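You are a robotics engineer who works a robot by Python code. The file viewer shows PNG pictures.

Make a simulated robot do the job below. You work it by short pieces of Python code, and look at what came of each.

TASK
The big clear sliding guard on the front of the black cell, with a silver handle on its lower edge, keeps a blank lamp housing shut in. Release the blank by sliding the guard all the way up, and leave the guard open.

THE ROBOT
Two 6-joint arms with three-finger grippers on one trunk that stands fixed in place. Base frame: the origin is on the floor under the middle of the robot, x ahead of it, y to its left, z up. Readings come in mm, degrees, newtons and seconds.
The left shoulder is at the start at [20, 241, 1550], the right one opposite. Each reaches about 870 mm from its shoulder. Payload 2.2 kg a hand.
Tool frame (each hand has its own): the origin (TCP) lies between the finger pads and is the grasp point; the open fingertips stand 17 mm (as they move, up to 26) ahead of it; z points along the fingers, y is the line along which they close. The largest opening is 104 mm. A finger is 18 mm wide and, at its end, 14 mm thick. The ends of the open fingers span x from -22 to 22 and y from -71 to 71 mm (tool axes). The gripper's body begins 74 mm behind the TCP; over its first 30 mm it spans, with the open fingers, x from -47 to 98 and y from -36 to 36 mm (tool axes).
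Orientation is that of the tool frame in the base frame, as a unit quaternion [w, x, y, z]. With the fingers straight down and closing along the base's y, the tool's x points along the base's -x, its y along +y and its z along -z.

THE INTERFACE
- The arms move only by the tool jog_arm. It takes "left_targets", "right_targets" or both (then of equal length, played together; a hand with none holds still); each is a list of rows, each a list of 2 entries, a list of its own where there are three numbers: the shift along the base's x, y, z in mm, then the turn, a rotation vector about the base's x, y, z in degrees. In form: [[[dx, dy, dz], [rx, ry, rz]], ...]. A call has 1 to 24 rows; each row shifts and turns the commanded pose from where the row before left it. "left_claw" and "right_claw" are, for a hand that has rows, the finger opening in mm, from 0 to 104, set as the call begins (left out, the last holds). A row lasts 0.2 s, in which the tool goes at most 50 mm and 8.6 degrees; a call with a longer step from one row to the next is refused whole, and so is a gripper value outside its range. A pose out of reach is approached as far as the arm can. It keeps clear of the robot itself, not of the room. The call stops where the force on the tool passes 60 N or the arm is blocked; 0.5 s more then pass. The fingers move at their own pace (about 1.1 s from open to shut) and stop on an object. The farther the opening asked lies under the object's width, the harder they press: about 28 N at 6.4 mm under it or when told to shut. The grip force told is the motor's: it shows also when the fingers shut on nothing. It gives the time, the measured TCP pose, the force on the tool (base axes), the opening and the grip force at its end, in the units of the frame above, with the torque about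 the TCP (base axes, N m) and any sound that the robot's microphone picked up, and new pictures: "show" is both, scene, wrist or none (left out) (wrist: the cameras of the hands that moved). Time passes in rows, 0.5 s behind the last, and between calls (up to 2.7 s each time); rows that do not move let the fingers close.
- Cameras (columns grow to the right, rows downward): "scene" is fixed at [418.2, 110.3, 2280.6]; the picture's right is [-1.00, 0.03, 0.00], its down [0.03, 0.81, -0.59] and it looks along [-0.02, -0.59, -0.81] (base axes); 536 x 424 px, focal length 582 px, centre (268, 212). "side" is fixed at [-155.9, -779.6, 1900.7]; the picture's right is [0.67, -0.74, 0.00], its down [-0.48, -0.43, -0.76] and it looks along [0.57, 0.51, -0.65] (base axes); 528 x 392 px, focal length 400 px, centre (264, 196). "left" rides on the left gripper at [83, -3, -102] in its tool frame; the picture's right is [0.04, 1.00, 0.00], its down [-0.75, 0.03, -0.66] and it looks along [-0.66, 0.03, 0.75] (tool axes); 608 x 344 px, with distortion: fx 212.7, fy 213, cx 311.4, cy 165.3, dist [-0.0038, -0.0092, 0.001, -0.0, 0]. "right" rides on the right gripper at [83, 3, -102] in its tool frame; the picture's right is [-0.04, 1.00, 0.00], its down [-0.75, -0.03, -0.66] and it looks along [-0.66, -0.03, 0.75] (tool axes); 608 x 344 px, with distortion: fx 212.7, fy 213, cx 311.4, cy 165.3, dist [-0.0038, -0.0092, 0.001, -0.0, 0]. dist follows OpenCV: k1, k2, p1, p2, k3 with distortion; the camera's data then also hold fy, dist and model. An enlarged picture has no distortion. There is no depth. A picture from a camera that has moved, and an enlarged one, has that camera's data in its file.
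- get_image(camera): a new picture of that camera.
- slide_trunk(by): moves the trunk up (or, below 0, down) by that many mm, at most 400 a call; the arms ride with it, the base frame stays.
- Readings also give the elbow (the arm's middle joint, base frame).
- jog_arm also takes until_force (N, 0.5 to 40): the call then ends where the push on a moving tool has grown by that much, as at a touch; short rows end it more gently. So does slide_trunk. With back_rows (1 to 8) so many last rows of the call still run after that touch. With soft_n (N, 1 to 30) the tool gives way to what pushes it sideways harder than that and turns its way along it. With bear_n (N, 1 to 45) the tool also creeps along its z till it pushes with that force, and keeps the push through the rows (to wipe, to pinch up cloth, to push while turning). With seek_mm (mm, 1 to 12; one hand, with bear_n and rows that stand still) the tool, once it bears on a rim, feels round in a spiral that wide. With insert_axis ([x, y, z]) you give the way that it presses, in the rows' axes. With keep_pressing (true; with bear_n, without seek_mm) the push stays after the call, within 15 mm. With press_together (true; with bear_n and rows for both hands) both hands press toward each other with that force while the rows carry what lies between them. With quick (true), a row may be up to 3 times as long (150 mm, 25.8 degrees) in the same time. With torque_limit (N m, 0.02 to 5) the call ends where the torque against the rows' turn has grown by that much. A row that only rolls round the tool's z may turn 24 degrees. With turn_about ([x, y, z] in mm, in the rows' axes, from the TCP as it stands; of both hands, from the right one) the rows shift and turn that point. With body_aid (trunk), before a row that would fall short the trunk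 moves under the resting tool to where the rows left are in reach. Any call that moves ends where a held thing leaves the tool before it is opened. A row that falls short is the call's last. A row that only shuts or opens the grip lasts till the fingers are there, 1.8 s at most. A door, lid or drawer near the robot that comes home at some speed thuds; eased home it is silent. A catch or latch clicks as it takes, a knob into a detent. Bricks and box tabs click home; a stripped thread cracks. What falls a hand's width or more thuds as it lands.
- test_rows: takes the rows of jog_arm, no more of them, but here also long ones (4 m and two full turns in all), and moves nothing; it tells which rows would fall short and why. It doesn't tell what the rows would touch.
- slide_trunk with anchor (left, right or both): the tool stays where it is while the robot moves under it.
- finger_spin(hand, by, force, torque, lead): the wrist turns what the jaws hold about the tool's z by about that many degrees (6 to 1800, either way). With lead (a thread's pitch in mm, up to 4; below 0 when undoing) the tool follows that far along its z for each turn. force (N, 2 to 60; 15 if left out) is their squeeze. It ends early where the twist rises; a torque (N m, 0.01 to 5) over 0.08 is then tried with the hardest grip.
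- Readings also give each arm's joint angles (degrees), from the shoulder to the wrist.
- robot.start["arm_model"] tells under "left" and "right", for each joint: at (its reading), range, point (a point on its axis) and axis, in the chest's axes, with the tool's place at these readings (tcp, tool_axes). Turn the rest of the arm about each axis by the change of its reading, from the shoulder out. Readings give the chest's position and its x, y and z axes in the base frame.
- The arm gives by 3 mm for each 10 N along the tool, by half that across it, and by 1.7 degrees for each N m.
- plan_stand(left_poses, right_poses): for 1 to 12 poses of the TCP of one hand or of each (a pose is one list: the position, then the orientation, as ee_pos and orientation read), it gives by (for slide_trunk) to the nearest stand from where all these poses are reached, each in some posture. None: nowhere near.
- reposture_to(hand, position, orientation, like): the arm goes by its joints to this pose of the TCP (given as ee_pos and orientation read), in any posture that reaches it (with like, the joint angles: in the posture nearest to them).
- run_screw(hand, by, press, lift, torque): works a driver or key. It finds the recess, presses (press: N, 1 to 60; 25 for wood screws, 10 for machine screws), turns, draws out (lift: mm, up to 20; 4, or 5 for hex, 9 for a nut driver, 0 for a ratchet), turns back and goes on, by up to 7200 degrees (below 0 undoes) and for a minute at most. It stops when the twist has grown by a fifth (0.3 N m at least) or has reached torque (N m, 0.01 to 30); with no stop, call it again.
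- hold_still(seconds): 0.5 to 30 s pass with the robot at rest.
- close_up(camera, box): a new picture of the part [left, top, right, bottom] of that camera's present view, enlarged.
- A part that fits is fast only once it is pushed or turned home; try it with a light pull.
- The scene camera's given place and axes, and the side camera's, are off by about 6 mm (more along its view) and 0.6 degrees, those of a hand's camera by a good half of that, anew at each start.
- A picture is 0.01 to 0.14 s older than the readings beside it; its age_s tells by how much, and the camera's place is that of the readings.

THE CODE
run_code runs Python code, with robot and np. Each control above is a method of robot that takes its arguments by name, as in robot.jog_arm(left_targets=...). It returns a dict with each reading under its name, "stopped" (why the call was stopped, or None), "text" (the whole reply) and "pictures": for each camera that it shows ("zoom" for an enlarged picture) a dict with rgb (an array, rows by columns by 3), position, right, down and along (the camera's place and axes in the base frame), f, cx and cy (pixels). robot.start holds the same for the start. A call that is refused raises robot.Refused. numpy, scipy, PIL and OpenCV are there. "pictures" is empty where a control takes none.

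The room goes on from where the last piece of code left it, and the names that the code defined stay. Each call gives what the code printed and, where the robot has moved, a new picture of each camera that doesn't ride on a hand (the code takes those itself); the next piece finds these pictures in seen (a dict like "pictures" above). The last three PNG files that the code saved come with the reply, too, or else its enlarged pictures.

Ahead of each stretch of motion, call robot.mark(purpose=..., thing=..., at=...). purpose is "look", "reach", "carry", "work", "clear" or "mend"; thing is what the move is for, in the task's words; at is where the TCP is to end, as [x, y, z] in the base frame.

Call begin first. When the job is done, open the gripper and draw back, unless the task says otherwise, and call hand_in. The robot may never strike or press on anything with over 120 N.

Request:
begin()

```text
The code runs in /workdir/runs/start0.
time_s: 0.0
left_ee_pos: [265.6, 331.0, 1542.5]
left_orientation: [0.0, 0.0, 1.0, -0.001]
left_ft_force: [0.4, 0.0, -0.8]
left_ft_torque: [0.01, -0.01, 0.01]
left_width: 104.0
left_grip_force: 0.1
left_joint angles: [15.2, 146.1, 0.0, 130.4, -34.5, 71.4, -157.6]
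left_elbow: [-24.6, 432.4, 1832.2]
right_ee_pos: [409.6, -498.2, 1544.7]
right_orientation: [0.0, 0.0, 1.0, 0.0]
right_ft_force: [-0.5, 0.4, 0.5]
right_ft_torque: [0.03, -0.03, 0.01]
right_width: 103.8
right_grip_force: 0.1
right_joint angles: [-10.0, 136.6, 0.0, 90.2, 136.6, -79.9, 0.1]
right_elbow: [90.7, -476.7, 1790.6]
trunk travel left (down, up): [-742.0, 0.0]
chest position: [-0.3, 1.2, 1549.6]
chest axes: [[1.0, -0.0002, 0.0006], [0.0002, 1.0, 0.0], [-0.0006, 0.0, 1.0]]
at 0 s; pictures: scene, side
```

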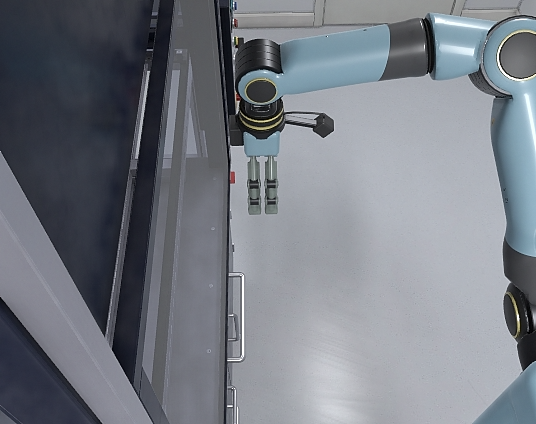

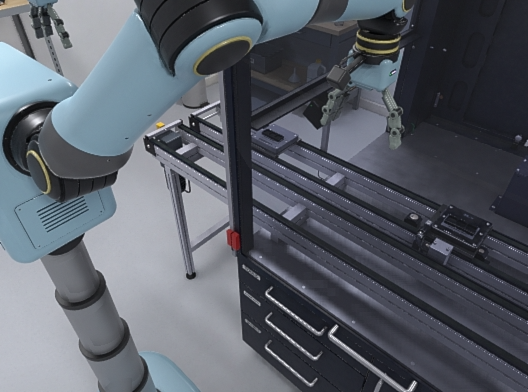

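```python
from PIL import Image
print(robot.start.keys())
print(robot.start["arm_model"])
def save(p,name,s=1):
    im=Image.fromarray(p['rgb'])
    if s!=1: im=im.resize((im.width*s,im.height*s),Image.LANCZOS)
    im.save(name)
P={}
for c in ['scene','side','left','right']:
    r=robot.get_image(camera=c)
    P[c]=r['pictures'][c]
    print(c,{k:v for k,v in P[c].items() if k!='rgb'})
save(P['left'],'l.png',2);save(P['right'],'r.png',2);save(P['side'],'s.png',2)
```

```text
dict_keys(['stopped', 'text', 'time_s', 'left_ee_pos', 'left_orientation', 'left_ft_force', 'left_ft_torque', 'left_width', 'left_grip_force', 'left_joint angles', 'left_elbow', 'right_ee_pos', 'right_orientation', 'right_ft_force', 'right_ft_torque', 'right_width', 'right_grip_force', 'right_joint angles', 'right_elbow', 'trunk travel left (down, up)', 'chest position', 'chest axes', 'pictures', 'arm_model'])
{'left': {'at': [15.21, 146.13, 0.0, 130.37, -34.55, 71.43, -157.62], 'range': [[-66.0, 170.0], [-23.0, 147.0], [0.0, 0.0], [2.0, 144.0], [-164.0, 164.0], [-115.0, 115.0], [-172.0, 172.0]], 'point': [[19.7, 170.3, 0.2], [19.7, 241.3, 0.2], [-2.8, 298.6, 82.7], [-25.8, 432.5, 283.2], [77.0, 408.8, 274.6], [265.8, 331.1, 205.9], [265.8, 331.1, 150.9]], 'axis': [[0.0, -1.0, 0.0], [0.9649, 0.0, 0.2626], [0.0, 0.0, 0.0], [0.1463, 0.8303, -0.5378], [-0.8764, 0.3609, 0.3189], [0.3807, 0.9247, -0.0003], [0.0005, 0.0001, 1.0]], 'slides': [False, False, False, False, False, False, False], 'tcp': [265.7, 331.1, -6.2], 'tool_axes': [[-1.0, -0.0001, 0.0005], [-0.0001, 1.0, -0.0001], [-0.0005, -0.0001, -1.0]]}, 'right': {'at': [-10.02, 136.64, 0.0, 90.16, 136.62, -79.93, 0.13], 'range': [[-66.0, 170.0], [-23.0, 147.0], [0.0, 0.0], [2.0, 144.0], [-164.0, 164.0], [-115.0, 115.0], [-172.0, 172.0]], 'point': [[19.7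, -170.1, 0.3], [19.7, -241.1, 0.3], [32.7, -311.8, 74.0], [93.0, -476.8, 240.7], [196.7, -497.4, 244.7], [408.8, -497.0, 206.8], [408.7, -497.0, 151.8]], 'axis': [[0.0, -1.0, 0.0], [-0.9848, 0.0, 0.1738], [0.0, 0.0, 0.0], [0.1193, 0.7271, 0.6761], [0.9844, 0.0019, -0.1757], [0.0019, -1.0, 0.0], [-0.001, 0.0, -1.0]], 'slides': [False, False, False, False, False, False, False], 'tcp': [408.6, -497.0, -5.4], 'tool_axes': [[-1.0, 0.0004, 0.001], [0.0004, 1.0, 0.0], [-0.001, 0.0, -1.0]]}}
scene {'position': array([ 418.2,  110.3, 2280.6]), 'right': array([-0.9994,  0.0341,  0.    ]), 'down': array([ 0.0276,  0.8098, -0.5861]), 'along': array([-0.02  , -0.5858, -0.8102]), 'f': 582.5, 'cx': 268.0, 'cy': 212.0, 'age_s': 0.019}
side {'position': array([-155.9, -779.6, 1900.7]), 'right': array([ 0.6685, -0.7437,  0.    ]), 'down': array([-0.48  , -0.4315, -0.7638]), 'along': array([ 0.5681,  0.5106, -0.6455]), 'f': 400.1, 'cx': 264.0, 'cy': 196.0, 'age_s': 0.021}
left {'position': array([ 183.7,  328.1, 1646. ]), 'right': array([-0.0393,  0.9992,  0.0015]), 'down': array([0.7541, 0.0287, 0.6561]), 'along': array([ 0.6555,  0.0269, -0.7546]), 'f': 212.7, 'cx': 311.4, 'cy': 165.3, 'fy': 213.0, 'dist': array([-0.0038, -0.0092,  0.001 , -0.    ,  0.    ]), 'model': 'radial', 'age_s': 0.034}
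right {'position': array([ 326.5, -494.5, 1647.6]), 'right': array([4.210e-02, 9.991e-01, 8.000e-04]), 'down': array([ 0.7538, -0.0323,  0.6563]), 'along': array([ 0.6558, -0.0271, -0.7544]), 'f': 212.7, 'cx': 311.4, 'cy': 165.3, 'fy': 213.0, 'dist': array([-0.0038, -0.0092,  0.001 , -0.    ,  0.    ]), 'model': 'radial', 'age_s': 0.029}
at 0 s; pictures: l.png, r.png, s.png
```

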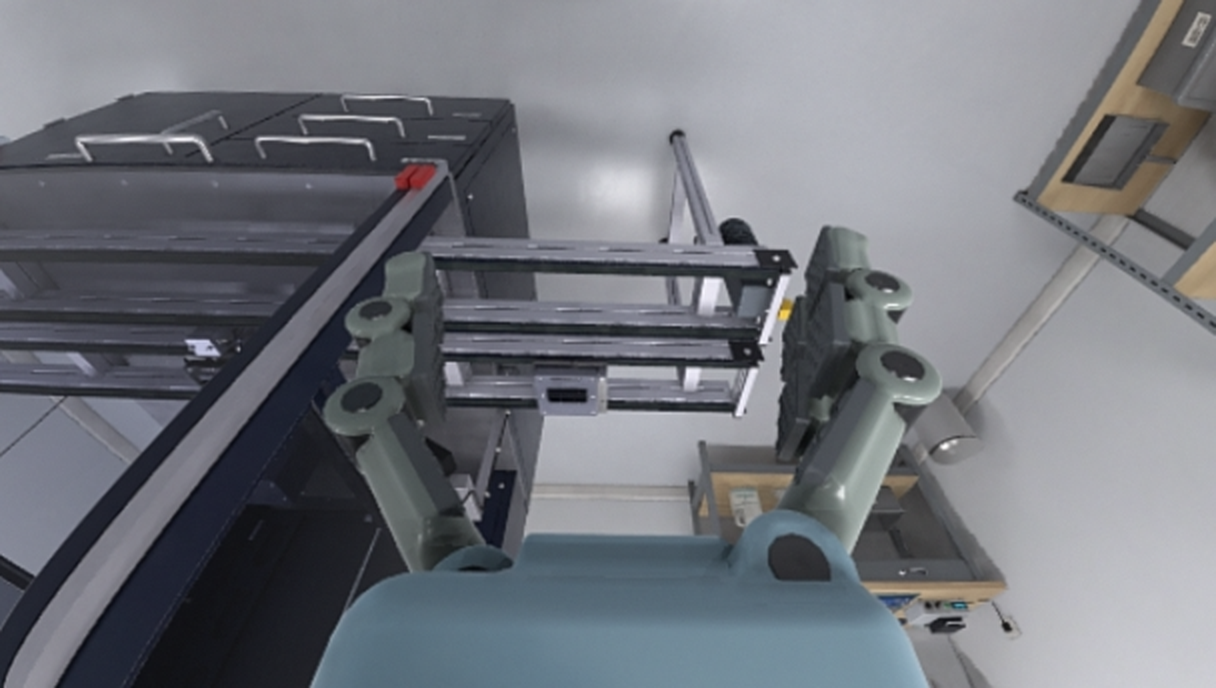

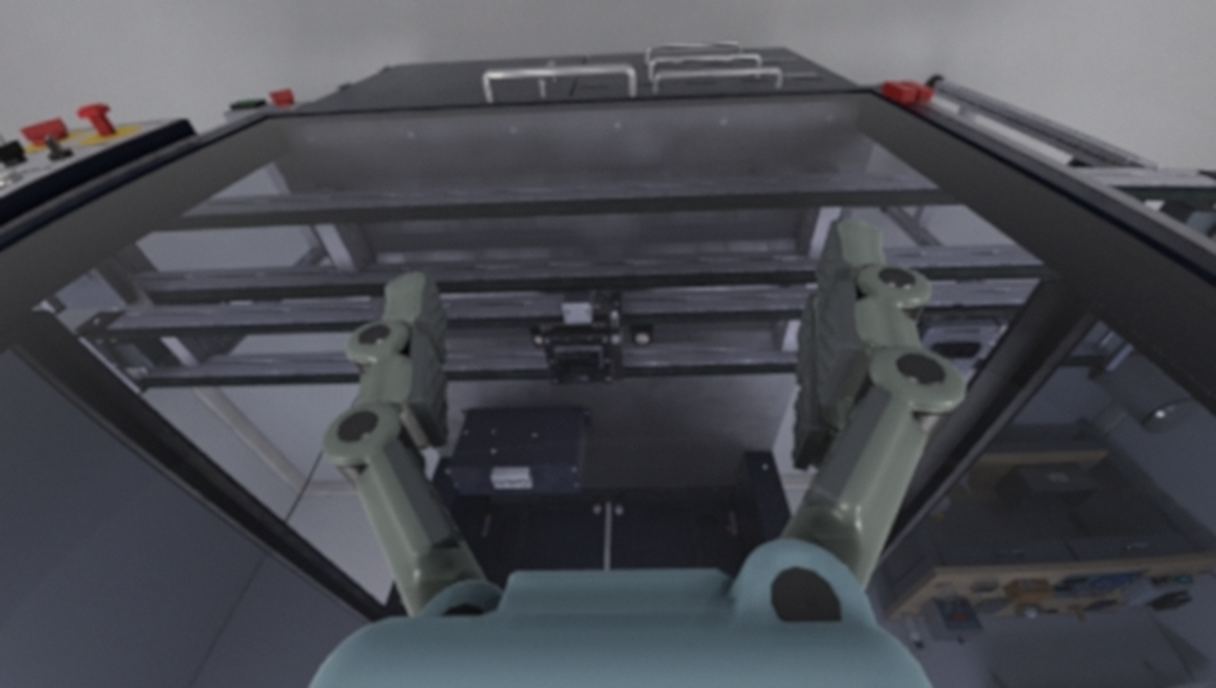

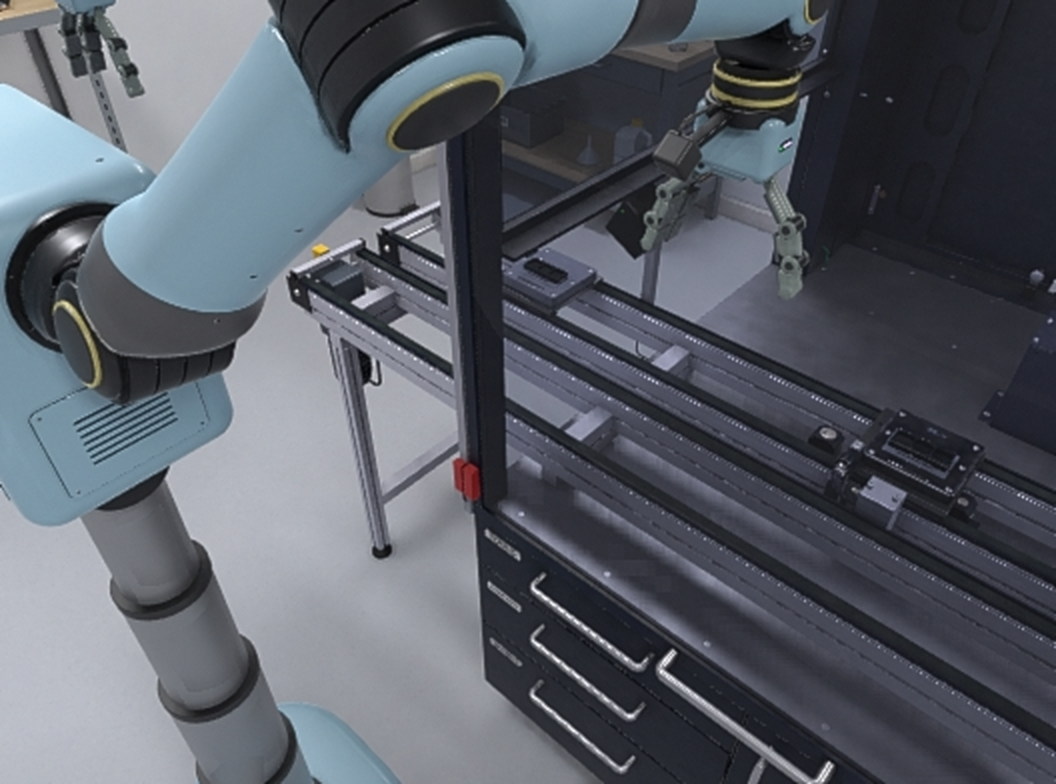

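```python
Z={}
def zoom(cam,box,name):
    r=robot.close_up(camera=cam,box=box)
    p=r['pictures']['zoom']; Z[name]=p
    save(p,name+'.png'); print(name,p['rgb'].shape,{k:v for k,v in p.items() if k!='rgb'})
    return p
zoom('scene',[180,250,290,424],'zs')
zoom('side',[300,300,450,392],'zd')
zoom('right',[220,10,400,70],'zr')
```

```text
zs (424, 536, 3) {'position': array([ 418.2,  110.3, 2280.6]), 'right': array([-0.9994,  0.0341,  0.    ]), 'down': array([ 0.0276,  0.8098, -0.5861]), 'along': array([-0.02  , -0.5858, -0.8102]), 'f': 1419.3, 'cx': 348.4, 'cy': -92.6, 'age_s': 0.019}
zd (392, 528, 3) {'position': array([-155.9, -779.6, 1900.7]), 'right': array([ 0.6685, -0.7437,  0.    ]), 'down': array([-0.48  , -0.4315, -0.7638]), 'along': array([ 0.5681,  0.5106, -0.6455]), 'f': 1408.3, 'cx': -126.7, 'cy': -297.9, 'age_s': 0.021}
zr (346, 608, 3) {'position': array([ 326.5, -494.5, 1647.6]), 'right': array([4.210e-02, 9.991e-01, 8.000e-04]), 'down': array([ 0.7538, -0.0323,  0.6563]), 'along': array([ 0.6558, -0.0271, -0.7544]), 'f': 711.9, 'cx': 308.6, 'cy': 594.4, 'age_s': 0.029}
at 0 s; pictures: zs.png, zd.png, zr.png
```

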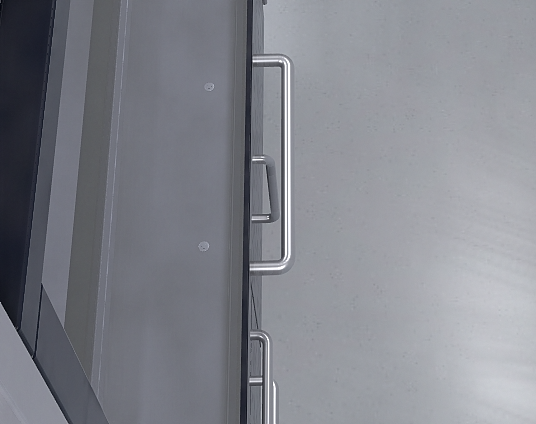

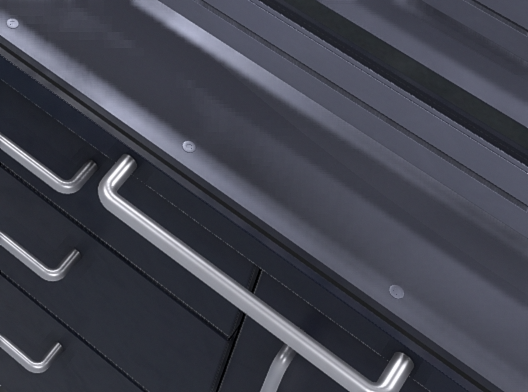

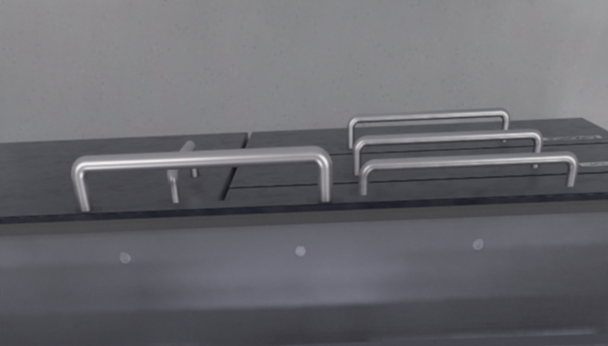

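```python
import cv2
def ray(p,u,v):
    if 'dist' in p:
        K=np.array([[p['f'],0,p['cx']],[0,p['fy'],p['cy']],[0,0,1]])
        x,y=cv2.undistortPoints(np.array([[[u,v]]],float),K,np.array(p['dist']))[0,0]
    else:
        x=(u-p['cx'])/p['f']; y=(v-p['cy'])/p['f']
    d=np.array(p['right'])*x+np.array(p['down'])*y+np.array(p['along'])
    return np.array(p['position'],float),d/np.linalg.norm(d)
def tri(*rays):
    A=np.zeros((3,3));b=np.zeros(3)
    for o,d in rays:
        M=np.eye(3)-np.outer(d,d);A+=M;b+=M@o
    X=np.linalg.solve(A,b)
    return X.round(1),[round(float(np.linalg.norm((np.eye(3)-np.outer(d,d))@(X-o))),1) for o,d in rays]
def proj(p,X):
    v=np.array(X,float)-p['position']
    z=v@p['along']
    return np.array([p['cx']+p['f']*(v@p['right'])/z,p['cy']+p['f']*(v@p['down'])/z])
zoom('left',[20,40,130,100],'zl')
print('y- corner',tri(ray(Z['zs'],287,61),ray(Z['zd'],380,397),ray(Z['zr'],77,163)))
print('y+ corner',tri(ray(Z['zs'],288,267),ray(Z['zd'],103,195),ray(Z['zr'],326,153)))
print('y- base',tri(ray(Z['zs'],252,60),ray(Z['zd'],403,360),ray(Z['zr'],85,211)))
print('y+ base',tri(ray(Z['zs'],249,268),ray(Z['zd'],128,160),ray(Z['zr'],325,201)))
save(P['scene'],'sc.png',2)
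zoom('scene',[100,0,330,200],'zs2')
```

```text
zl (346, 608, 3) {'position': array([ 183.7,  328.1, 1646. ]), 'right': array([-0.0393,  0.9992,  0.0015]), 'down': array([0.7541, 0.0287, 0.6561]), 'along': array([ 0.6555,  0.0269, -0.7546]), 'f': 987.4, 'cx': 1458.4, 'cy': 640.5, 'age_s': 0.034}
y- corner (array([ 464.8, -744.6,  787.1]), [1.9, 2.9, 1.7])
y+ corner (array([ 466.1, -485.2,  784.8]), [1.9, 3.1, 3.8])
y- base (array([ 507.3, -746.7,  786.1]), [2.2, 1.1, 3.2])
y+ base (array([ 508.9, -484.9,  787.2]), [2.0, 1.1, 2.8])
zs2 (424, 536, 3) {'position': array([ 418.2,  110.3, 2280.6]), 'right': array([-0.9994,  0.0341,  0.    ]), 'down': array([ 0.0276,  0.8098, -0.5861]), 'along': array([-0.02  , -0.5858, -0.8102]), 'f': 1234.8, 'cx': 380.4, 'cy': 449.4, 'age_s': 0.019}
at 0 s; pictures: zl.png, sc.png, zs2.png
```

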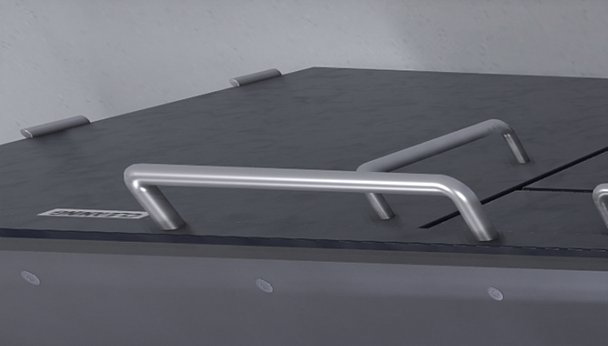

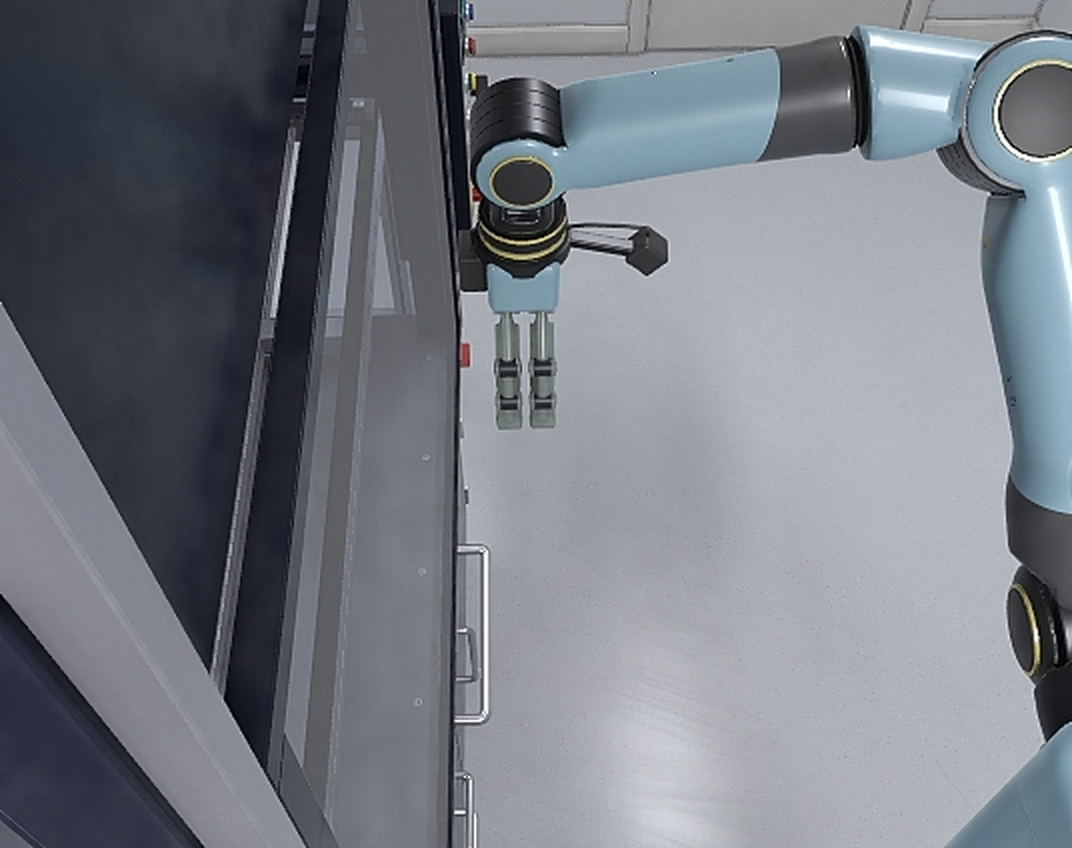

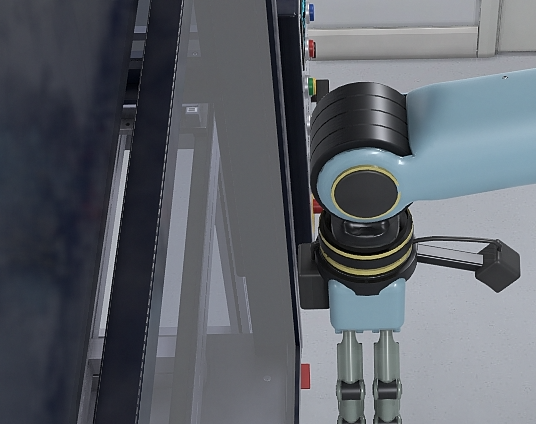

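```python
print('y- corner',tri(ray(Z['zs'],287,61),ray(Z['zd'],380,397),ray(Z['zr'],77,163),ray(Z['zl'],125,172)))
print('y+ corner',tri(ray(Z['zs'],288,267),ray(Z['zd'],103,195),ray(Z['zr'],326,153),ray(Z['zl'],455,184)))
print('y- base',tri(ray(Z['zs'],252,60),ray(Z['zd'],403,360),ray(Z['zr'],85,211),ray(Z['zl'],173,224)))
print('y+ base',tri(ray(Z['zs'],249,268),ray(Z['zd'],128,160),ray(Z['zr'],325,201),ray(Z['zl'],488,236)))
zoom('scene',[0,200,280,424],'a')
zoom('side',[190,180,300,290],'b')
zoom('left',[0,60,260,344],'c')
```

```text
y- corner (array([ 464.8, -744.5,  788.1]), [2.0, 2.8, 1.8, 0.7])
y+ corner (array([ 465.8, -485.3,  785.4]), [1.6, 3.2, 3.9, 0.5])
y- base (array([ 508.1, -747. ,  783.6]), [3.1, 0.4, 2.9, 1.2])
y+ base (array([ 508.8, -484.9,  785.5]), [2.0, 0.6, 3.2, 1.7])
a (424, 536, 3) {'position': array([ 418.2,  110.3, 2280.6]), 'right': array([-0.9994,  0.0341,  0.    ]), 'down': array([ 0.0276,  0.8098, -0.5861]), 'along': array([-0.02  , -0.5858, -0.8102]), 'f': 1102.5, 'cx': 507.3, 'cy': 22.7, 'age_s': 0.019}
b (392, 528, 3) {'position': array([-155.9, -779.6, 1900.7]), 'right': array([ 0.6685, -0.7437,  0.    ]), 'down': array([-0.48  , -0.4315, -0.7638]), 'along': array([ 0.5681,  0.5106, -0.6455]), 'f': 1425.7, 'cx': 331.7, 'cy': 57.0, 'age_s': 0.021}
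c (346, 608, 3) {'position': array([ 183.7,  328.1, 1646. ]), 'right': array([-0.0393,  0.9992,  0.0015]), 'down': array([0.7541, 0.0287, 0.6561]), 'along': array([ 0.6555,  0.0269, -0.7546]), 'f': 222.9, 'cx': 447.2, 'cy': 121.3, 'age_s': 0.034}
at 0 s; pictures: a.png, b.png, c.png
```

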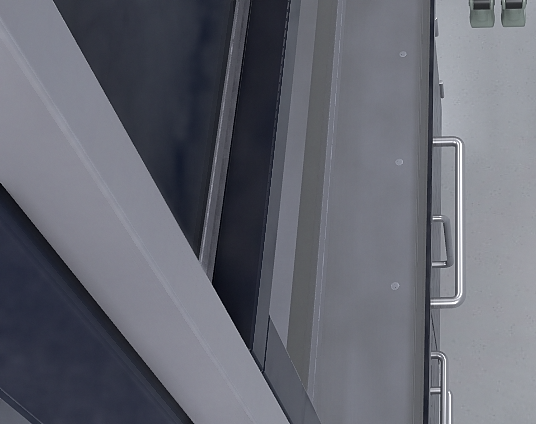

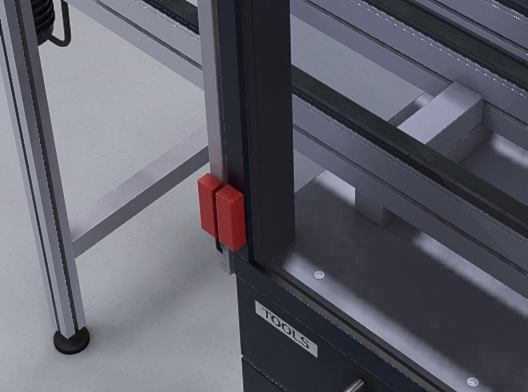

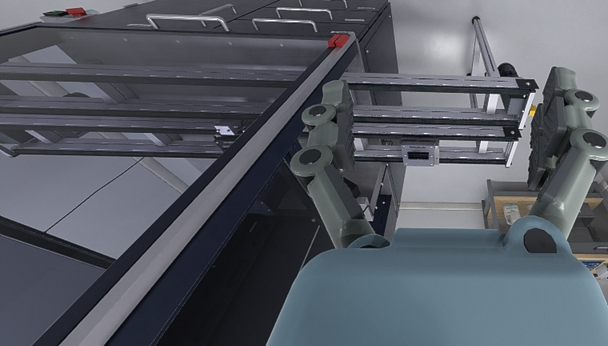

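```python
def onx(p,u,v,x):
    o,d=ray(p,u,v); return (o+d*(x-o[0])/d[0]).round(0)
for u,v in [(246,0),(232,100),(215,280),(290,0),(270,280),(300,0),(318,0),(336,0),(425,100),(432,100)]:
    print((u,v),onx(Z['a'],u,v,510))
print('rail',onx(Z['a'],50,0,495),onx(Z['a'],0,0,495),onx(Z['a'],280,400,495))
print('red',onx(Z['b'],230,220,500),onx(Z['b'],208,205,500))
from scipy.spatial.transform import Rotation as Rot
def quat(R):
    q=Rot.from_matrix(R).as_quat(); return [q[3],q[0],q[1],q[2]]
def Rq(q): return Rot.from_quat([q[1],q[2],q[3],q[0]]).as_matrix()
def Rtool(pitch,s):
    # pitch: deg below horizontal; s: +1 tool x along +Y, -1 along -Y
    a=np.radians(pitch); z=np.array([np.cos(a),0,-np.sin(a)]); x=np.array([0,s,0.]); y=np.cross(z,x)
    return np.c_[x,y,z]
for pitch in (0,15,30,45):
  for s in (1,-1):
    R=Rtool(pitch,s)
    out=[]
    for zs in ([786],[786,1100],[786,1100,1400],[786,1100,1400,1600],[1400,1700],[1800]):
        try:
            r=robot.plan_stand(right_poses=[[465,-615,z]+quat(R) for z in zs])
            out.append(r.get('by',r['text']))
        except Exception as e: out.append(str(e))
    print(pitch,s,out)
print(r)
```

```text
(246, 0) [ 510. -149. 1942.]
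(232, 100) [ 510. -103. 1943.]
(215, 280) [ 510.  -38. 1935.]
(290, 0) [ 510. -207. 1865.]
(270, 280) [ 510.  -74. 1849.]
(300, 0) [ 510. -224. 1843.]
(318, 0) [ 510. -259. 1795.]
(336, 0) [ 510. -304. 1737.]
(425, 100) [ 510. -753.  898.]
(432, 100) [ 510. -862.  724.]
rail [ 495.  -10. 2125.] [4.950e+02 2.000e+00 2.141e+03] [ 495.  -14. 1884.]
red [500. -55. 868.] [500. -24. 868.]
0 1 [-400.0, None, None, None, None, -100.0]
0 -1 [-400.0, None, None, None, None, -100.0]
15 1 [-400.0, None, None, None, None, 0.0]
15 -1 [-400.0, None, None, None, None, 0.0]
30 1 [-400.0, None, None, None, None, 0.0]
30 -1 [-400.0, None, None, None, None, 0.0]
45 1 [-300.0, None, None, None, None, 0.0]
45 -1 [-300.0, None, None, None, None, 0.0]
{'stopped': None, 'text': 'by: 0.0', 'by': 0.0, 'pictures': {}}
at 0 s; pictures: scene, side
```

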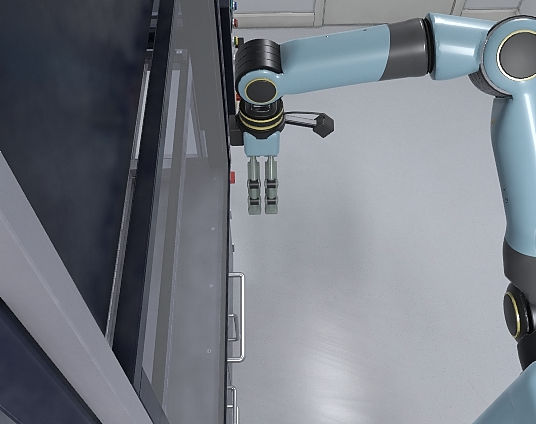

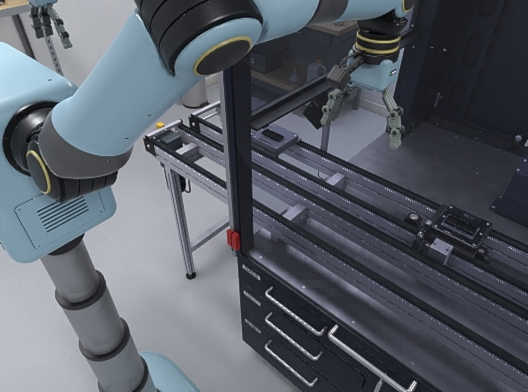

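```python
from scipy.optimize import least_squares
AM=robot.start['arm_model']
def fk(q,hand='right',pts=False):
    m=AM[hand]; R=np.eye(3); t=np.zeros(3); Pp=[]
    for i in range(7):
        a=np.array(m['axis'][i]); p=np.array(m['point'][i])
        Pp.append(R@p+t)
        if np.linalg.norm(a)<.5: continue
        Ri=Rot.from_rotvec(a/np.linalg.norm(a)*np.radians(q[i]-m['at'][i])).as_matrix()
        t=t+R@(p-Ri@p); R=R@Ri
    X=R@np.array(m['tcp'])+t; RT=R@np.array(m['tool_axes']).T
    return (X,RT,np.array(Pp)) if pts else (X,RT)
idx=[0,1,3,4,5,6]
def ik(X,R,q0,hand='right'):
    rg=np.array(AM[hand]['range'])[idx]
    def f(v):
        q=np.zeros(7);q[idx]=v
        x,r=fk(q,hand)
        return np.r_[x-X,300*Rot.from_matrix(r@R.T).as_rotvec()]
    v0=np.clip(np.array(q0)[idx],rg[:,0]+.01,rg[:,1]-.01)
    s=least_squares(f,v0,bounds=(rg[:,0],rg[:,1]))
    q=np.zeros(7);q[idx]=s.x
    return q,np.linalg.norm(s.fun)
def allik(X,R,hand='right',n=25):
    rg=np.array(AM[hand]['range']); out=[]
    rs=np.random.RandomState(0)
    for k in range(n):
        q,e=ik(X,R,rs.uniform(rg[:,0],rg[:,1]),hand)
        if e<1 and not any(np.abs(q-o).max()<2 for o in out): out.append(q)
    return out
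np.set_printoptions(suppress=True,precision=1,linewidth=200)
for pitch in (0,30):
  for s in (1,-1):
    print('pitch',pitch,'s',s)
    for dz in (-550,-450,-350,-250,-150,0,150,300,450):
        sol=allik(np.array([465,-615,dz]),Rtool(pitch,s),n=14)
        print('  ',dz,[ (q[idx].round(0).tolist(), fk(q,pts=True)[2][3].round(0).tolist()) for q in sol])
```

```text
pitch 0 s 1
   -550 []
   -450 [([-1.0, 40.0, 47.0, 1.0, 44.0, 129.0], [46.0, -461.0, -263.0])]
   -350 [([-17.0, 55.0, 74.0, -150.0, -29.0, -63.0], [-11.0, -521.0, -198.0]), ([-17.0, 55.0, 74.0, 30.0, 29.0, 117.0], [-11.0, -521.0, -198.0])]
   -250 []
   -150 []
   0 []
   150 []
   300 [([26.0, 114.0, 84.0, -56.0, 29.0, -102.0], [-15.0, -555.0, 138.0]), ([26.0, 114.0, 84.0, 124.0, -29.0, 78.0], [-15.0, -555.0, 138.0]), ([78.0, 66.0, 84.0, 68.0, -75.0, 84.0], [162.0, -555.0, 1.0]), ([78.0, 66.0, 84.0, -112.0, 75.0, -96.0], [162.0, -555.0, 1.0])]
   450 [([1.0, 140.0, 47.0, -1.0, 44.0, -129.0], [45.0, -462.0, 264.0]), ([124.0, 40.0, 47.0, 32.0, -89.0, 64.0], [220.0, -462.0, 173.0]), ([124.0, 40.0, 47.0, -148.0, 89.0, -116.0], [220.0, -462.0, 173.0])]
pitch 0 s -1
   -550 []
   -450 [([-1.0, 40.0, 47.0, 1.0, 44.0, -51.0], [46.0, -461.0, -263.0])]
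   -350 [([-17.0, 55.0, 74.0, 30.0, 29.0, -63.0], [-11.0, -521.0, -198.0]), ([-17.0, 55.0, 74.0, -150.0, -29.0, 117.0], [-11.0, -521.0, -198.0])]
   -250 []
   -150 []
   0 []
   150 []
   300 [([26.0, 114.0, 84.0, -56.0, 29.0, 78.0], [-15.0, -555.0, 138.0]), ([78.0, 66.0, 84.0, -112.0, 75.0, 84.0], [162.0, -555.0, 1.0]), ([78.0, 66.0, 84.0, 68.0, -75.0, -96.0], [162.0, -555.0, 1.0]), ([26.0, 114.0, 84.0, 125.0, -29.0, -102.0], [-15.0, -555.0, 138.0])]
   450 [([1.0, 140.0, 47.0, -1.0, 44.0, 51.0], [45.0, -462.0, 264.0]), ([124.0, 40.0, 47.0, 32.0, -89.0, -116.0], [220.0, -462.0, 173.0]), ([124.0, 40.0, 47.0, -148.0, 89.0, 64.0], [220.0, -462.0, 173.0])]
pitch 30 s 1
   -550 [([5.0, 39.0, 43.0, 130.0, -28.0, -10.0], [72.0, -456.0, -264.0]), ([5.0, 39.0, 43.0, -50.0, 28.0, 170.0], [72.0, -456.0, -264.0])]
   -450 [([-11.0, 52.0, 71.0, -67.0, 16.0, -153.0], [10.0, -512.0, -212.0]), ([-11.0, 52.0, 71.0, 113.0, -16.0, 27.0], [10.0, -512.0, -212.0])]
   -350 [([-28.0, 76.0, 88.0, -47.0, 2.0, -147.0], [8.0, -574.0, -86.0]), ([-28.0, 76.0, 88.0, 133.0, -2.0, 33.0], [8.0, -574.0, -86.0])]
   -250 []
   -150 []
   0 []
   150 [([25.0, 108.0, 86.0, -70.0, 56.0, -94.0], [3.0, -567.0, 110.0]), ([25.0, 108.0, 86.0, 111.0, -56.0, 86.0], [2.0, -567.0, 110.0]), ([64.0, 72.0, 86.0, 72.0, -93.0, 87.0], [129.0, -567.0, -19.0]), ([64.0, 72.0, 86.0, -108.0, 93.0, -93.0], [129.0, -567.0, -19.0])]
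   300 [([2.0, 137.0, 56.0, -25.0, 61.0, -116.0], [40.0, -477.0, 251.0]), ([2.0, 137.0, 56.0, 155.0, -61.0, 64.0], [40.0, -477.0, 251.0]), ([112.0, 43.0, 56.0, 28.0, -114.0, 65.0], [239.0, -477.0, 122.0]), ([112.0, 43.0, 56.0, -152.0, 114.0, -115.0], [239.0, -477.0, 122.0])]
   450 []
pitch 30 s -1
   -550 [([5.0, 39.0, 43.0, -50.0, 28.0, -10.0], [72.0, -456.0, -264.0]), ([5.0, 39.0, 43.0, 130.0, -28.0, 170.0], [73.0, -456.0, -264.0])]
   -450 [([-11.0, 52.0, 71.0, -67.0, 16.0, 27.0], [10.0, -512.0, -212.0]), ([-11.0, 52.0, 71.0, 113.0, -16.0, -153.0], [10.0, -512.0, -212.0])]
   -350 [([-28.0, 76.0, 88.0, -47.0, 2.0, 33.0], [8.0, -574.0, -86.0]), ([-28.0, 76.0, 88.0, 133.0, -2.0, -147.0], [8.0, -574.0, -86.0])]
   -250 []
   -150 []
   0 []
   150 [([25.0, 108.0, 86.0, -70.0, 56.0, 86.0], [3.0, -567.0, 110.0]), ([64.0, 72.0, 86.0, 72.0, -93.0, -93.0], [129.0, -567.0, -19.0]), ([25.0, 108.0, 86.0, 111.0, -56.0, -94.0], [2.0, -567.0, 110.0]), ([64.0, 72.0, 86.0, -108.0, 93.0, 87.0], [129.0, -567.0, -19.0])]
   300 [([2.0, 137.0, 56.0, -25.0, 61.0, 64.0], [40.0, -477.0, 251.0]), ([112.0, 43.0, 56.0, 28.0, -114.0, -115.0], [239.0, -477.0, 123.0]), ([2.0, 137.0, 56.0, 155.0, -61.0, -116.0], [40.0, -477.0, 251.0]), ([112.0, 43.0, 56.0, -152.0, 114.0, 65.0], [239.0, -477.0, 122.0])]
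   450 []
at 0 s; pictures: none, as the robot has not moved
```

```python
def Rt(pitch,s,psi=0):
    R=Rtool(pitch,s)
    # rotate about closing axis so that z leans to +Y by psi
    ax=np.cross(R[:,2],[0,1,0]); ax/=np.linalg.norm(ax)
    return Rot.from_rotvec(ax*np.radians(psi)).as_matrix()@R
q0=np.array(robot.start['right_joint angles'])
for y in (-615,-680):
 for pitch in (25,30,35,40,45,55):
  for psi in (-20,0,20):
    R=Rt(pitch,-1,psi)
    q,e=ik(np.array([462,y,150]),R,[15,120,0,80,115,-60,-100])
    if e>1: print(y,pitch,psi,'fail',q[idx]); continue
    qa=q.copy(); lo=150; ql=q
    while lo>-600:
        q2,e=ik(np.array([462,y,lo-10]),R,ql)
        if e>.5 or np.abs(q2-ql).max()>25: break
        lo-=10; ql=q2
    hi=150; qh=qa
    while hi<700:
        q2,e=ik(np.array([462,y,hi+10]),R,qh)
        if e>.5 or np.abs(q2-qh).max()>25: break
        hi+=10; qh=q2
    print(y,pitch,psi,lo,hi,ql[idx].round(0),qa[idx].round(0),qh[idx].round(0))
```

```text
-615 25 -20 150 380 [ 33. 100. 102.  71. -63. -65.] [ 33. 100. 102.  71. -63. -65.] [  2. 147.  56. 140. -53. -98.]
-615 25 0 150 350 [ 44.  90.  90.  90. -69. -90.] [ 44.  90.  90.  90. -69. -90.] [  -1.  140.   47.  163.  -63. -119.]
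-615 25 20 120 210 [  35.   92.   76.  121.  -68. -114.] [  19.  107.   73.  143.  -61. -124.] [   8.  120.   63.  162.  -63. -131.]
-615 30 -20 120 360 [ 34.  96. 103.  69. -70. -67.] [ 24. 111.  99.  81. -58. -65.] [  1. 147.  56. 139. -57. -99.]
-615 30 0 130 340 [ 35.  97.  89.  97. -65. -91.] [ 26. 107.  87. 109. -57. -94.] [  -4.  141.   43.  163.  -69. -120.]
-615 30 20 100 200 [  26.   98.   76.  127.  -67. -116.] [  12.  113.   69.  150.  -63. -125.] [   4.  122.   60.  163.  -67. -130.]
-615 35 -20 90 340 [ 36.  90. 103.  66. -77. -71.] [ 19. 118.  96.  90. -56. -69.] [  -1.  147.   56.  138.  -60. -100.]
-615 35 0 100 330 [ 35.  94.  90.  94. -70. -90.] [ 19. 115.  83. 119. -57. -97.] [  -9.  142.   37.  164.  -75. -120.]
-615 35 20 70 190 [  25.   96.   76.  125.  -69. -114.] [   6.  118.   65.  155.  -67. -126.] [   0.  124.   58.  164.  -71. -129.]
-615 40 -20 70 320 [ 25. 100. 102.  74. -70. -68.] [ 14. 124.  92.  98. -56. -73.] [  -2.  147.   55.  138.  -64. -101.]
-615 40 0 70 310 [ 34.  92.  90.  92. -74. -90.] [  13.  120.   79.  126.  -59. -101.] [ -10.  143.   37.  162.  -78. -120.]
-615 40 20 40 170 [  21.   97.   76.  125.  -70. -114.] [   0.  122.   61.  159.  -71. -126.] [  -2.  125.   57.  163.  -73. -128.]
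-615 45 -20 30 300 [ 27.  93. 103.  69. -77. -71.] [ 10. 128.  88. 105. -58. -78.] [  -4.  147.   55.  137.  -67. -102.]
-615 45 0 40 300 [ 28.  95.  90.  95. -73. -90.] [   7.  125.   75.  133.  -62. -104.] [ -16.  144.   29.  163.  -85. -121.]
-615 45 20 0 160 [  19.   94.   76.  121.  -73. -112.] [  -5.  125.   56.  162.  -76. -127.] [  -6.  127.   54.  164.  -77. -127.]
-615 55 -20 -50 260 [ 15.  95. 103.  70. -75. -70.] [  2. 135.  80. 117. -63. -88.] [  -7.  147.   55.  136.  -73. -104.]
-615 55 0 -40 260 [ 21.  92.  90.  92. -76. -90.] [  -3.  132.   65.  142.  -71. -109.] [ -21.  144.   27.  161.  -92. -121.]
-615 55 20 fail [ -12.4  130.2   48.4  164.   -85.1 -124.5]
-680 25 -20 150 400 [ 34.  98.  91.  74. -61. -78.] [ 34.  98.  91.  74. -61. -78.] [ -17.  146.   19.  158.  -67. -117.]
-680 25 0 140 300 [  31.   99.   77.  107.  -59. -105.] [  26.  104.   76.  114.  -56. -107.] [  -4.  133.   42.  163.  -63. -127.]
-680 25 20 fail [   1.9  113.7   53.5  164.   -67.  -141.2]
-680 30 -20 120 380 [ 39.  90.  91.  68. -71. -81.] [ 23. 109.  88.  86. -55. -78.] [ -18.  146.   19.  156.  -70. -118.]
-680 30 0 110 290 [  31.   97.   77.  103.  -63. -104.] [  17.  111.   72.  124.  -55. -111.] [  -9.  134.   37.  164.  -69. -128.]
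-680 30 20 fail [  -1.1  116.5   51.5  164.   -70.1 -138.8]
-680 35 -20 100 360 [ 29.  98.  91.  76. -66. -80.] [ 16. 115.  84.  95. -54. -82.] [ -19.  146.   19.  154.  -74. -119.]
-680 35 0 80 270 [  30.   95.   78.  101.  -67. -103.] [  10.  117.   68.  131.  -58. -113.] [ -11.  135.   36.  162.  -73. -127.]
-680 35 20 fail [  -4.1  119.    49.2  164.   -73.5 -136.6]
-680 40 -20 70 340 [ 27.  97.  91.  75. -68. -81.] [ 11. 121.  80. 102. -55. -86.] [ -21.  146.   19.  152.  -77. -120.]
-680 40 0 50 260 [  26.   96.   78.  101.  -68. -103.] [   4.  121.   63.  137.  -61. -116.] [ -16.  136.   29.  163.  -79. -128.]
-680 40 20 fail [  -7.2  121.5   46.8  164.   -77.  -134.7]
-680 45 -20 40 320 [ 22.  98.  91.  76. -69. -81.] [  6. 125.  76. 109. -57. -91.] [ -23.  146.   18.  151.  -80. -121.]
-680 45 0 20 240 [  20.   98.   77.  103.  -67. -104.] [  -2.  125.   58.  142.  -66. -118.] [ -19.  137.   27.  162.  -83. -128.]
-680 45 20 fail [ -10.4  123.8   44.   164.   -80.7 -133. ]
-680 55 -20 -40 280 [ 13.  97.  91.  75. -70. -81.] [ -3. 132.  67. 120. -64. -99.] [ -27.  146.   17.  148.  -86. -123.]
-680 55 0 -80 200 [  15.   91.   78.   95.  -71. -103.] [ -14.  132.   45.  150.  -77. -123.] [ -27.  137.   22.  161.  -90. -129.]
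-680 55 20 fail [ -17.   128.    37.8  164.   -88.7 -130.5]
at 0 s; pictures: none, as the robot has not moved
```

```python
X0,R0=fk(q0)
def track(Xa,Ra,Xb,Rb,q,n=20):
    rv=Rot.from_matrix(Rb@Ra.T).as_rotvec(); qs=[]
    for k in range(1,n+1):
        t=k/n
        q2,e=ik(Xa+(Xb-Xa)*t,Rot.from_rotvec(rv*t).as_matrix()@Ra,q)
        if e>1 or np.abs(q2-q).max()>35: return qs,t
        q=q2; qs.append(q)
    return qs,None
for pitch in (0,10,20):
  for y,psi,s in [(-615,-45,-1),(-560,-45,-1),(-560,-40,-1),(-530,-40,-1),(-530,-35,-1),(-615,45,1),(-615,40,1),(-680,35,1),(-680,30,1)]:
    R=Rt(pitch,s,psi); X=np.array([463,y,-22.])
    sol=[q for q in allik(X,R,n=12) if q[1]>90]
    qs,f=track(X0,R0,X,R,q0)
    txt=''
    for q in sol:
        qq,ff=track(X,R,X+[0,0,500],R,q,25)
        txt+=f' {q[idx].round(0)} up {len(qq)*20}'
    print(pitch,y,psi,'turn',round(np.degrees(Rot.from_matrix(R@R0.T).magnitude())),'direct fail at',f,txt)
```

```text
0 -615 -45 turn 98 direct fail at 0.8 
0 -560 -45 turn 98 direct fail at 1.0 
0 -560 -40 turn 100 direct fail at 0.9 
0 -530 -40 turn 100 direct fail at 1.0 
0 -530 -35 turn 102 direct fail at 0.85 
0 -615 45 turn 98 direct fail at 0.7  [-12.  94.  61.  12.  75. 171.] up 0
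0 -615 40 turn 100 direct fail at 0.7 
0 -680 35 turn 102 direct fail at 0.75  [-23.  99.  51.  24.  75. 167.] up 20 [ -23.   99.   51. -155.  -75.  -13.] up 240
0 -680 30 turn 104 direct fail at 0.65 
10 -615 -45 turn 95 direct fail at 0.85 
10 -560 -45 turn 95 direct fail at None 
10 -560 -40 turn 97 direct fail at 0.9 
10 -530 -40 turn 97 direct fail at 1.0 
10 -530 -35 turn 98 direct fail at 0.9 
10 -615 45 turn 95 direct fail at 0.65 
10 -615 40 turn 97 direct fail at 0.8 
10 -680 35 turn 98 direct fail at 0.75 
10 -680 30 turn 100 direct fail at 0.8 
20 -615 -45 turn 93 direct fail at 0.9 
20 -560 -45 turn 93 direct fail at None  [ -3. 105. 127.  23. -81.  -5.] up 280
20 -560 -40 turn 94 direct fail at 0.95 
20 -530 -40 turn 94 direct fail at None  [ -2. 105. 131.  24. -79.  -4.] up 260
20 -530 -35 turn 95 direct fail at 0.95 
20 -615 45 turn 93 direct fail at 0.65  [ -15.  101.   59.    4.   77. -169.] up 240
20 -615 40 turn 94 direct fail at 0.95 
20 -680 35 turn 95 direct fail at 0.7  [ -22.  104.   48.   10.   76. -172.] up 180
20 -680 30 turn 97 direct fail at 1.0
at 0 s; pictures: none, as the robot has not moved
```

```python
res=[]
for q2 in np.arange(40,147,1.):
    for q4 in np.arange(2,144,2.):
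        _,_,Pp=fk([0,q2,0,q4,0,0,0],pts=True); w=Pp[5]
        res.append((w[1],np.hypot(w[0]-19.7,w[2]-.3),q2,q4))
res=np.array(res)
for y in range(-300,-900,-40):
    m=res[np.abs(res[:,0]-y)<5]
    if len(m): 
        i=m[:,1].argmin(); print(y,m[i].round(0),m[:,1].max().round(0))
print(fk(q0,pts=True)[2])
```

```text
-300 [-304.  266.  146.  142.] 266.0
-340 [-345.  253.   67.  142.] 340.0
-380 [-378.  272.   90.  136.] 396.0
-420 [-423.  305.   90.  126.] 436.0
-460 [-462.  324.   90.  118.] 476.0
-500 [-505.  339.   90.  110.] 506.0
-540 [-537.  345.   90.  104.] 527.0
-580 [-581.  349.   90.   96.] 546.0
-620 [-625.  347.   86.   88.] 545.0
-660 [-659.  340.   90.   82.] 517.0
-700 [-701.  327.   90.   74.] 481.0
-740 [-741.  307.   90.   66.] 439.0
-780 [-785.  280.   85.   56.] 392.0
-820 [-825.  241.   86.   46.] 328.0
-860 [-864.  182.   90.   34.] 248.0
[[  19.7 -170.1    0.3]
 [  19.7 -241.1    0.3]
 [  32.7 -311.9   74. ]
 [  92.9 -477.   240.6]
 [ 196.6 -497.5  244.5]
 [ 408.7 -497.   206.6]
 [ 408.6 -497.   151.6]]
at 0 s; pictures: none, as the robot has not moved
```

```python
BAR=np.array([465.5,-615,786.])
def rows_to(Xa,Ra,Xb,Rb,n,ease=True):
    rv=np.degrees(Rot.from_matrix(Rb@Ra.T).as_rotvec())
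    t=np.linspace(0,1,n+1)
    if ease:
        v=np.minimum(1,np.minimum(np.arange(1,n+1),np.arange(n,0,-1))/3.0); t=np.r_[0,np.cumsum(v)]/v.sum()
    return [[((Xb-Xa)*d).tolist(),(rv*d).tolist()] for d in np.diff(t)]
for pitch in (55,58,60):
  for y in (-615,-635):
    R=Rtool(pitch,-1); z=R[:,2]
    G=np.array([BAR[0],y,BAR[2]-807.6])-3*z; Pre=G-65*z
    qs,f=track(X0,R0,Pre,R,q0)
    qs2,f2=track(Pre,R,G,R,qs[-1],5)
    qs3,f3=track(G,R,G+[0,0,400],R,qs2[-1] if qs2 else qs[-1],40)
    print(pitch,y,f,qs[-1][idx].round(0),f2,qs2[-1][idx].round(0) if qs2 else None,'up',len(qs3)*10)
RG=Rtool(58,-1); zG=RG[:,2]
Xs=np.array(robot.start['right_ee_pos']); Rs=Rq(robot.start['right_orientation'])
PRE=np.array([BAR[0],-625,BAR[2]+742])-68*zG
rows=rows_to(Xs,Rs,PRE,RG,14)
print(PRE,max(np.linalg.norm(r[1]) for r in rows))
print(robot.test_rows(right_targets=rows+[[(65*zG).tolist(),[0,0,0]],[[0,0,200],[0,0,0]]])['text'])
qs,f=track(X0,R0,PRE-[0,0,1549.6],RG,q0,14)
for q in qs: print(q[idx].round(0),fk(q,pts=True)[2][5].round(0))
```

```text
55 -615 None [ 25. 100.  89. 100. -81. -91.] None [ 11. 104.  88. 104. -66. -92.] up 280
55 -635 None [ 23. 102.  85. 103. -79. -95.] None [  9. 105.  84. 108. -65. -97.] up 270
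58 -615 None [ 16. 109.  86. 110. -75. -94.] None [  5. 109.  86. 111. -64. -94.] up 270
58 -635 None [ 14. 110.  82. 112. -74. -98.] None [  3. 110.  82. 114. -64. -99.] up 250
60 -615 None [ 11. 113.  84. 115. -73. -96.] None [  2. 113.  84. 115. -64. -96.] up 260
60 -635 None [   9.  113.   80.  116.  -73. -100.] None [  -0.  113.   80.  118.  -64. -100.] up 240
[ 429.5 -625.  1585.7] 7.863108353296576
every row is in reach
[ -9. 136.  91. 134. -79.  -6.] [ 403. -500.  209.]
[ -7. 134.  91. 131. -78. -11.] [ 397. -504.  212.]
[ -6. 133.  92. 128. -77. -17.] [ 390. -508.  214.]
[ -4. 131.  92. 125. -77. -23.] [ 383. -514.  215.]
[ -2. 129.  92. 123. -76. -29.] [ 376. -520.  216.]
[ -0. 127.  92. 120. -75. -35.] [ 369. -528.  217.]
[  2. 125.  92. 118. -75. -41.] [ 361. -536.  218.]
[  4. 122.  92. 115. -75. -48.] [ 354. -546.  218.]
[  6. 120.  92. 113. -75. -55.] [ 346. -557.  218.]
[  8. 117.  91. 112. -75. -62.] [ 339. -569.  218.]
[ 10. 115.  90. 110. -75. -70.] [ 333. -581.  218.]
[ 12. 113.  88. 110. -75. -78.] [ 327. -595.  217.]
[ 14. 111.  86. 110. -75. -87.] [ 322. -610.  217.]
[ 15. 109.  84. 111. -75. -96.] [ 317. -625.  216.]
at 0 s; pictures: scene, side
```

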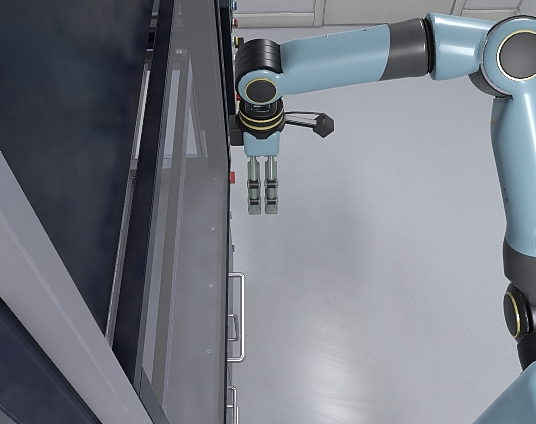

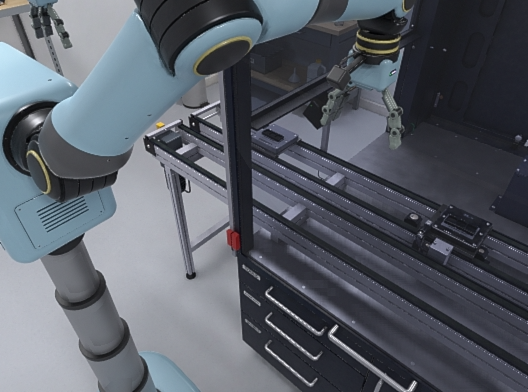

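```python
PRE=np.array([BAR[0],-618,BAR[2]+742])-68*zG
robot.mark(purpose="reach",thing="silver handle of the sliding guard",at=(PRE-[0,0,742]).round(0).tolist())
r=robot.jog_arm(right_targets=rows_to(Xs,Rs,PRE,RG,14),right_claw=30)
print(r['text'])
if r['stopped'] is None:
    W0=robot.get_image(camera='right')['pictures']['right']
    r=robot.slide_trunk(by=-400); print(r['text'])
    W1=robot.get_image(camera='right')['pictures']['right']
    save(W0,'w0.png',2); save(W1,'w1.png',2)
```

```text
time_s: 3.3
left_ee_pos: [265.8, 330.7, 1542.3]
left_orientation: [0.0, 0.0, 1.0, -0.001]
left_ft_force: [0.1, -0.4, -0.1]
left_ft_torque: [0.01, 0.02, 0.0]
left_width: 104.0
left_grip_force: 0.1
left_joint angles: [15.1, 146.2, 0.0, 130.3, -34.5, 71.3, -157.7]
left_elbow: [-24.8, 431.0, 1834.5]
right_ee_pos: [430.5, -618.2, 1585.5]
right_orientation: [0.194, -0.68, 0.68, -0.192]
right_ft_force: [-0.1, -0.3, -0.1]
right_ft_torque: [0.02, 0.03, 0.0]
right_width: 29.4
right_grip_force: 0.1
right_joint angles: [15.3, 108.9, 0.0, 85.5, 110.4, -75.0, -94.4]
right_elbow: [18.8, -567.8, 1666.4]
right joints allow a turn about the tool's z of: [260.0, -70.0]
trunk travel left (down, up): [-742.0, 0.0]
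chest position: [-0.4, 1.0, 1549.6]
chest axes: [[1.0, 0.0, 0.0007], [0.0, 1.0, 0.0002], [-0.0007, -0.0002, 1.0]]
time_s: 9.1
left_ee_pos: [266.2, 330.0, 1143.6]
left_orientation: [0.0, 0.0, 1.0, -0.001]
left_ft_force: [-0.4, -0.9, -0.2]
left_ft_torque: [-0.01, 0.01, -0.01]
left_width: 104.0
left_grip_force: 0.0
left_joint angles: [25.0, 142.4, 0.0, 133.7, -36.5, 74.6, -154.1]
left_elbow: [-23.2, 452.1, 1416.8]
right_ee_pos: [429.2, -617.9, 1185.9]
right_orientation: [0.195, -0.679, 0.681, -0.193]
right_ft_force: [-0.5, -0.2, 0.1]
right_ft_torque: [-0.03, -0.03, 0.0]
right_width: 29.4
right_grip_force: 0.0
right_joint angles: [36.4, 96.1, 0.0, 89.1, 96.3, -89.7, -90.8]
right_elbow: [50.6, -582.9, 1195.6]
trunk travel left (down, up): [-345.0, 397.0]
chest position: [21.5, -0.0, 1153.0]
chest axes: [[0.9962, 0.0, -0.0869], [0.0, 1.0, 0.0001], [0.0869, -0.0001, 0.9962]]
at 9 s; pictures: scene, side, w0.png, w1.png
```

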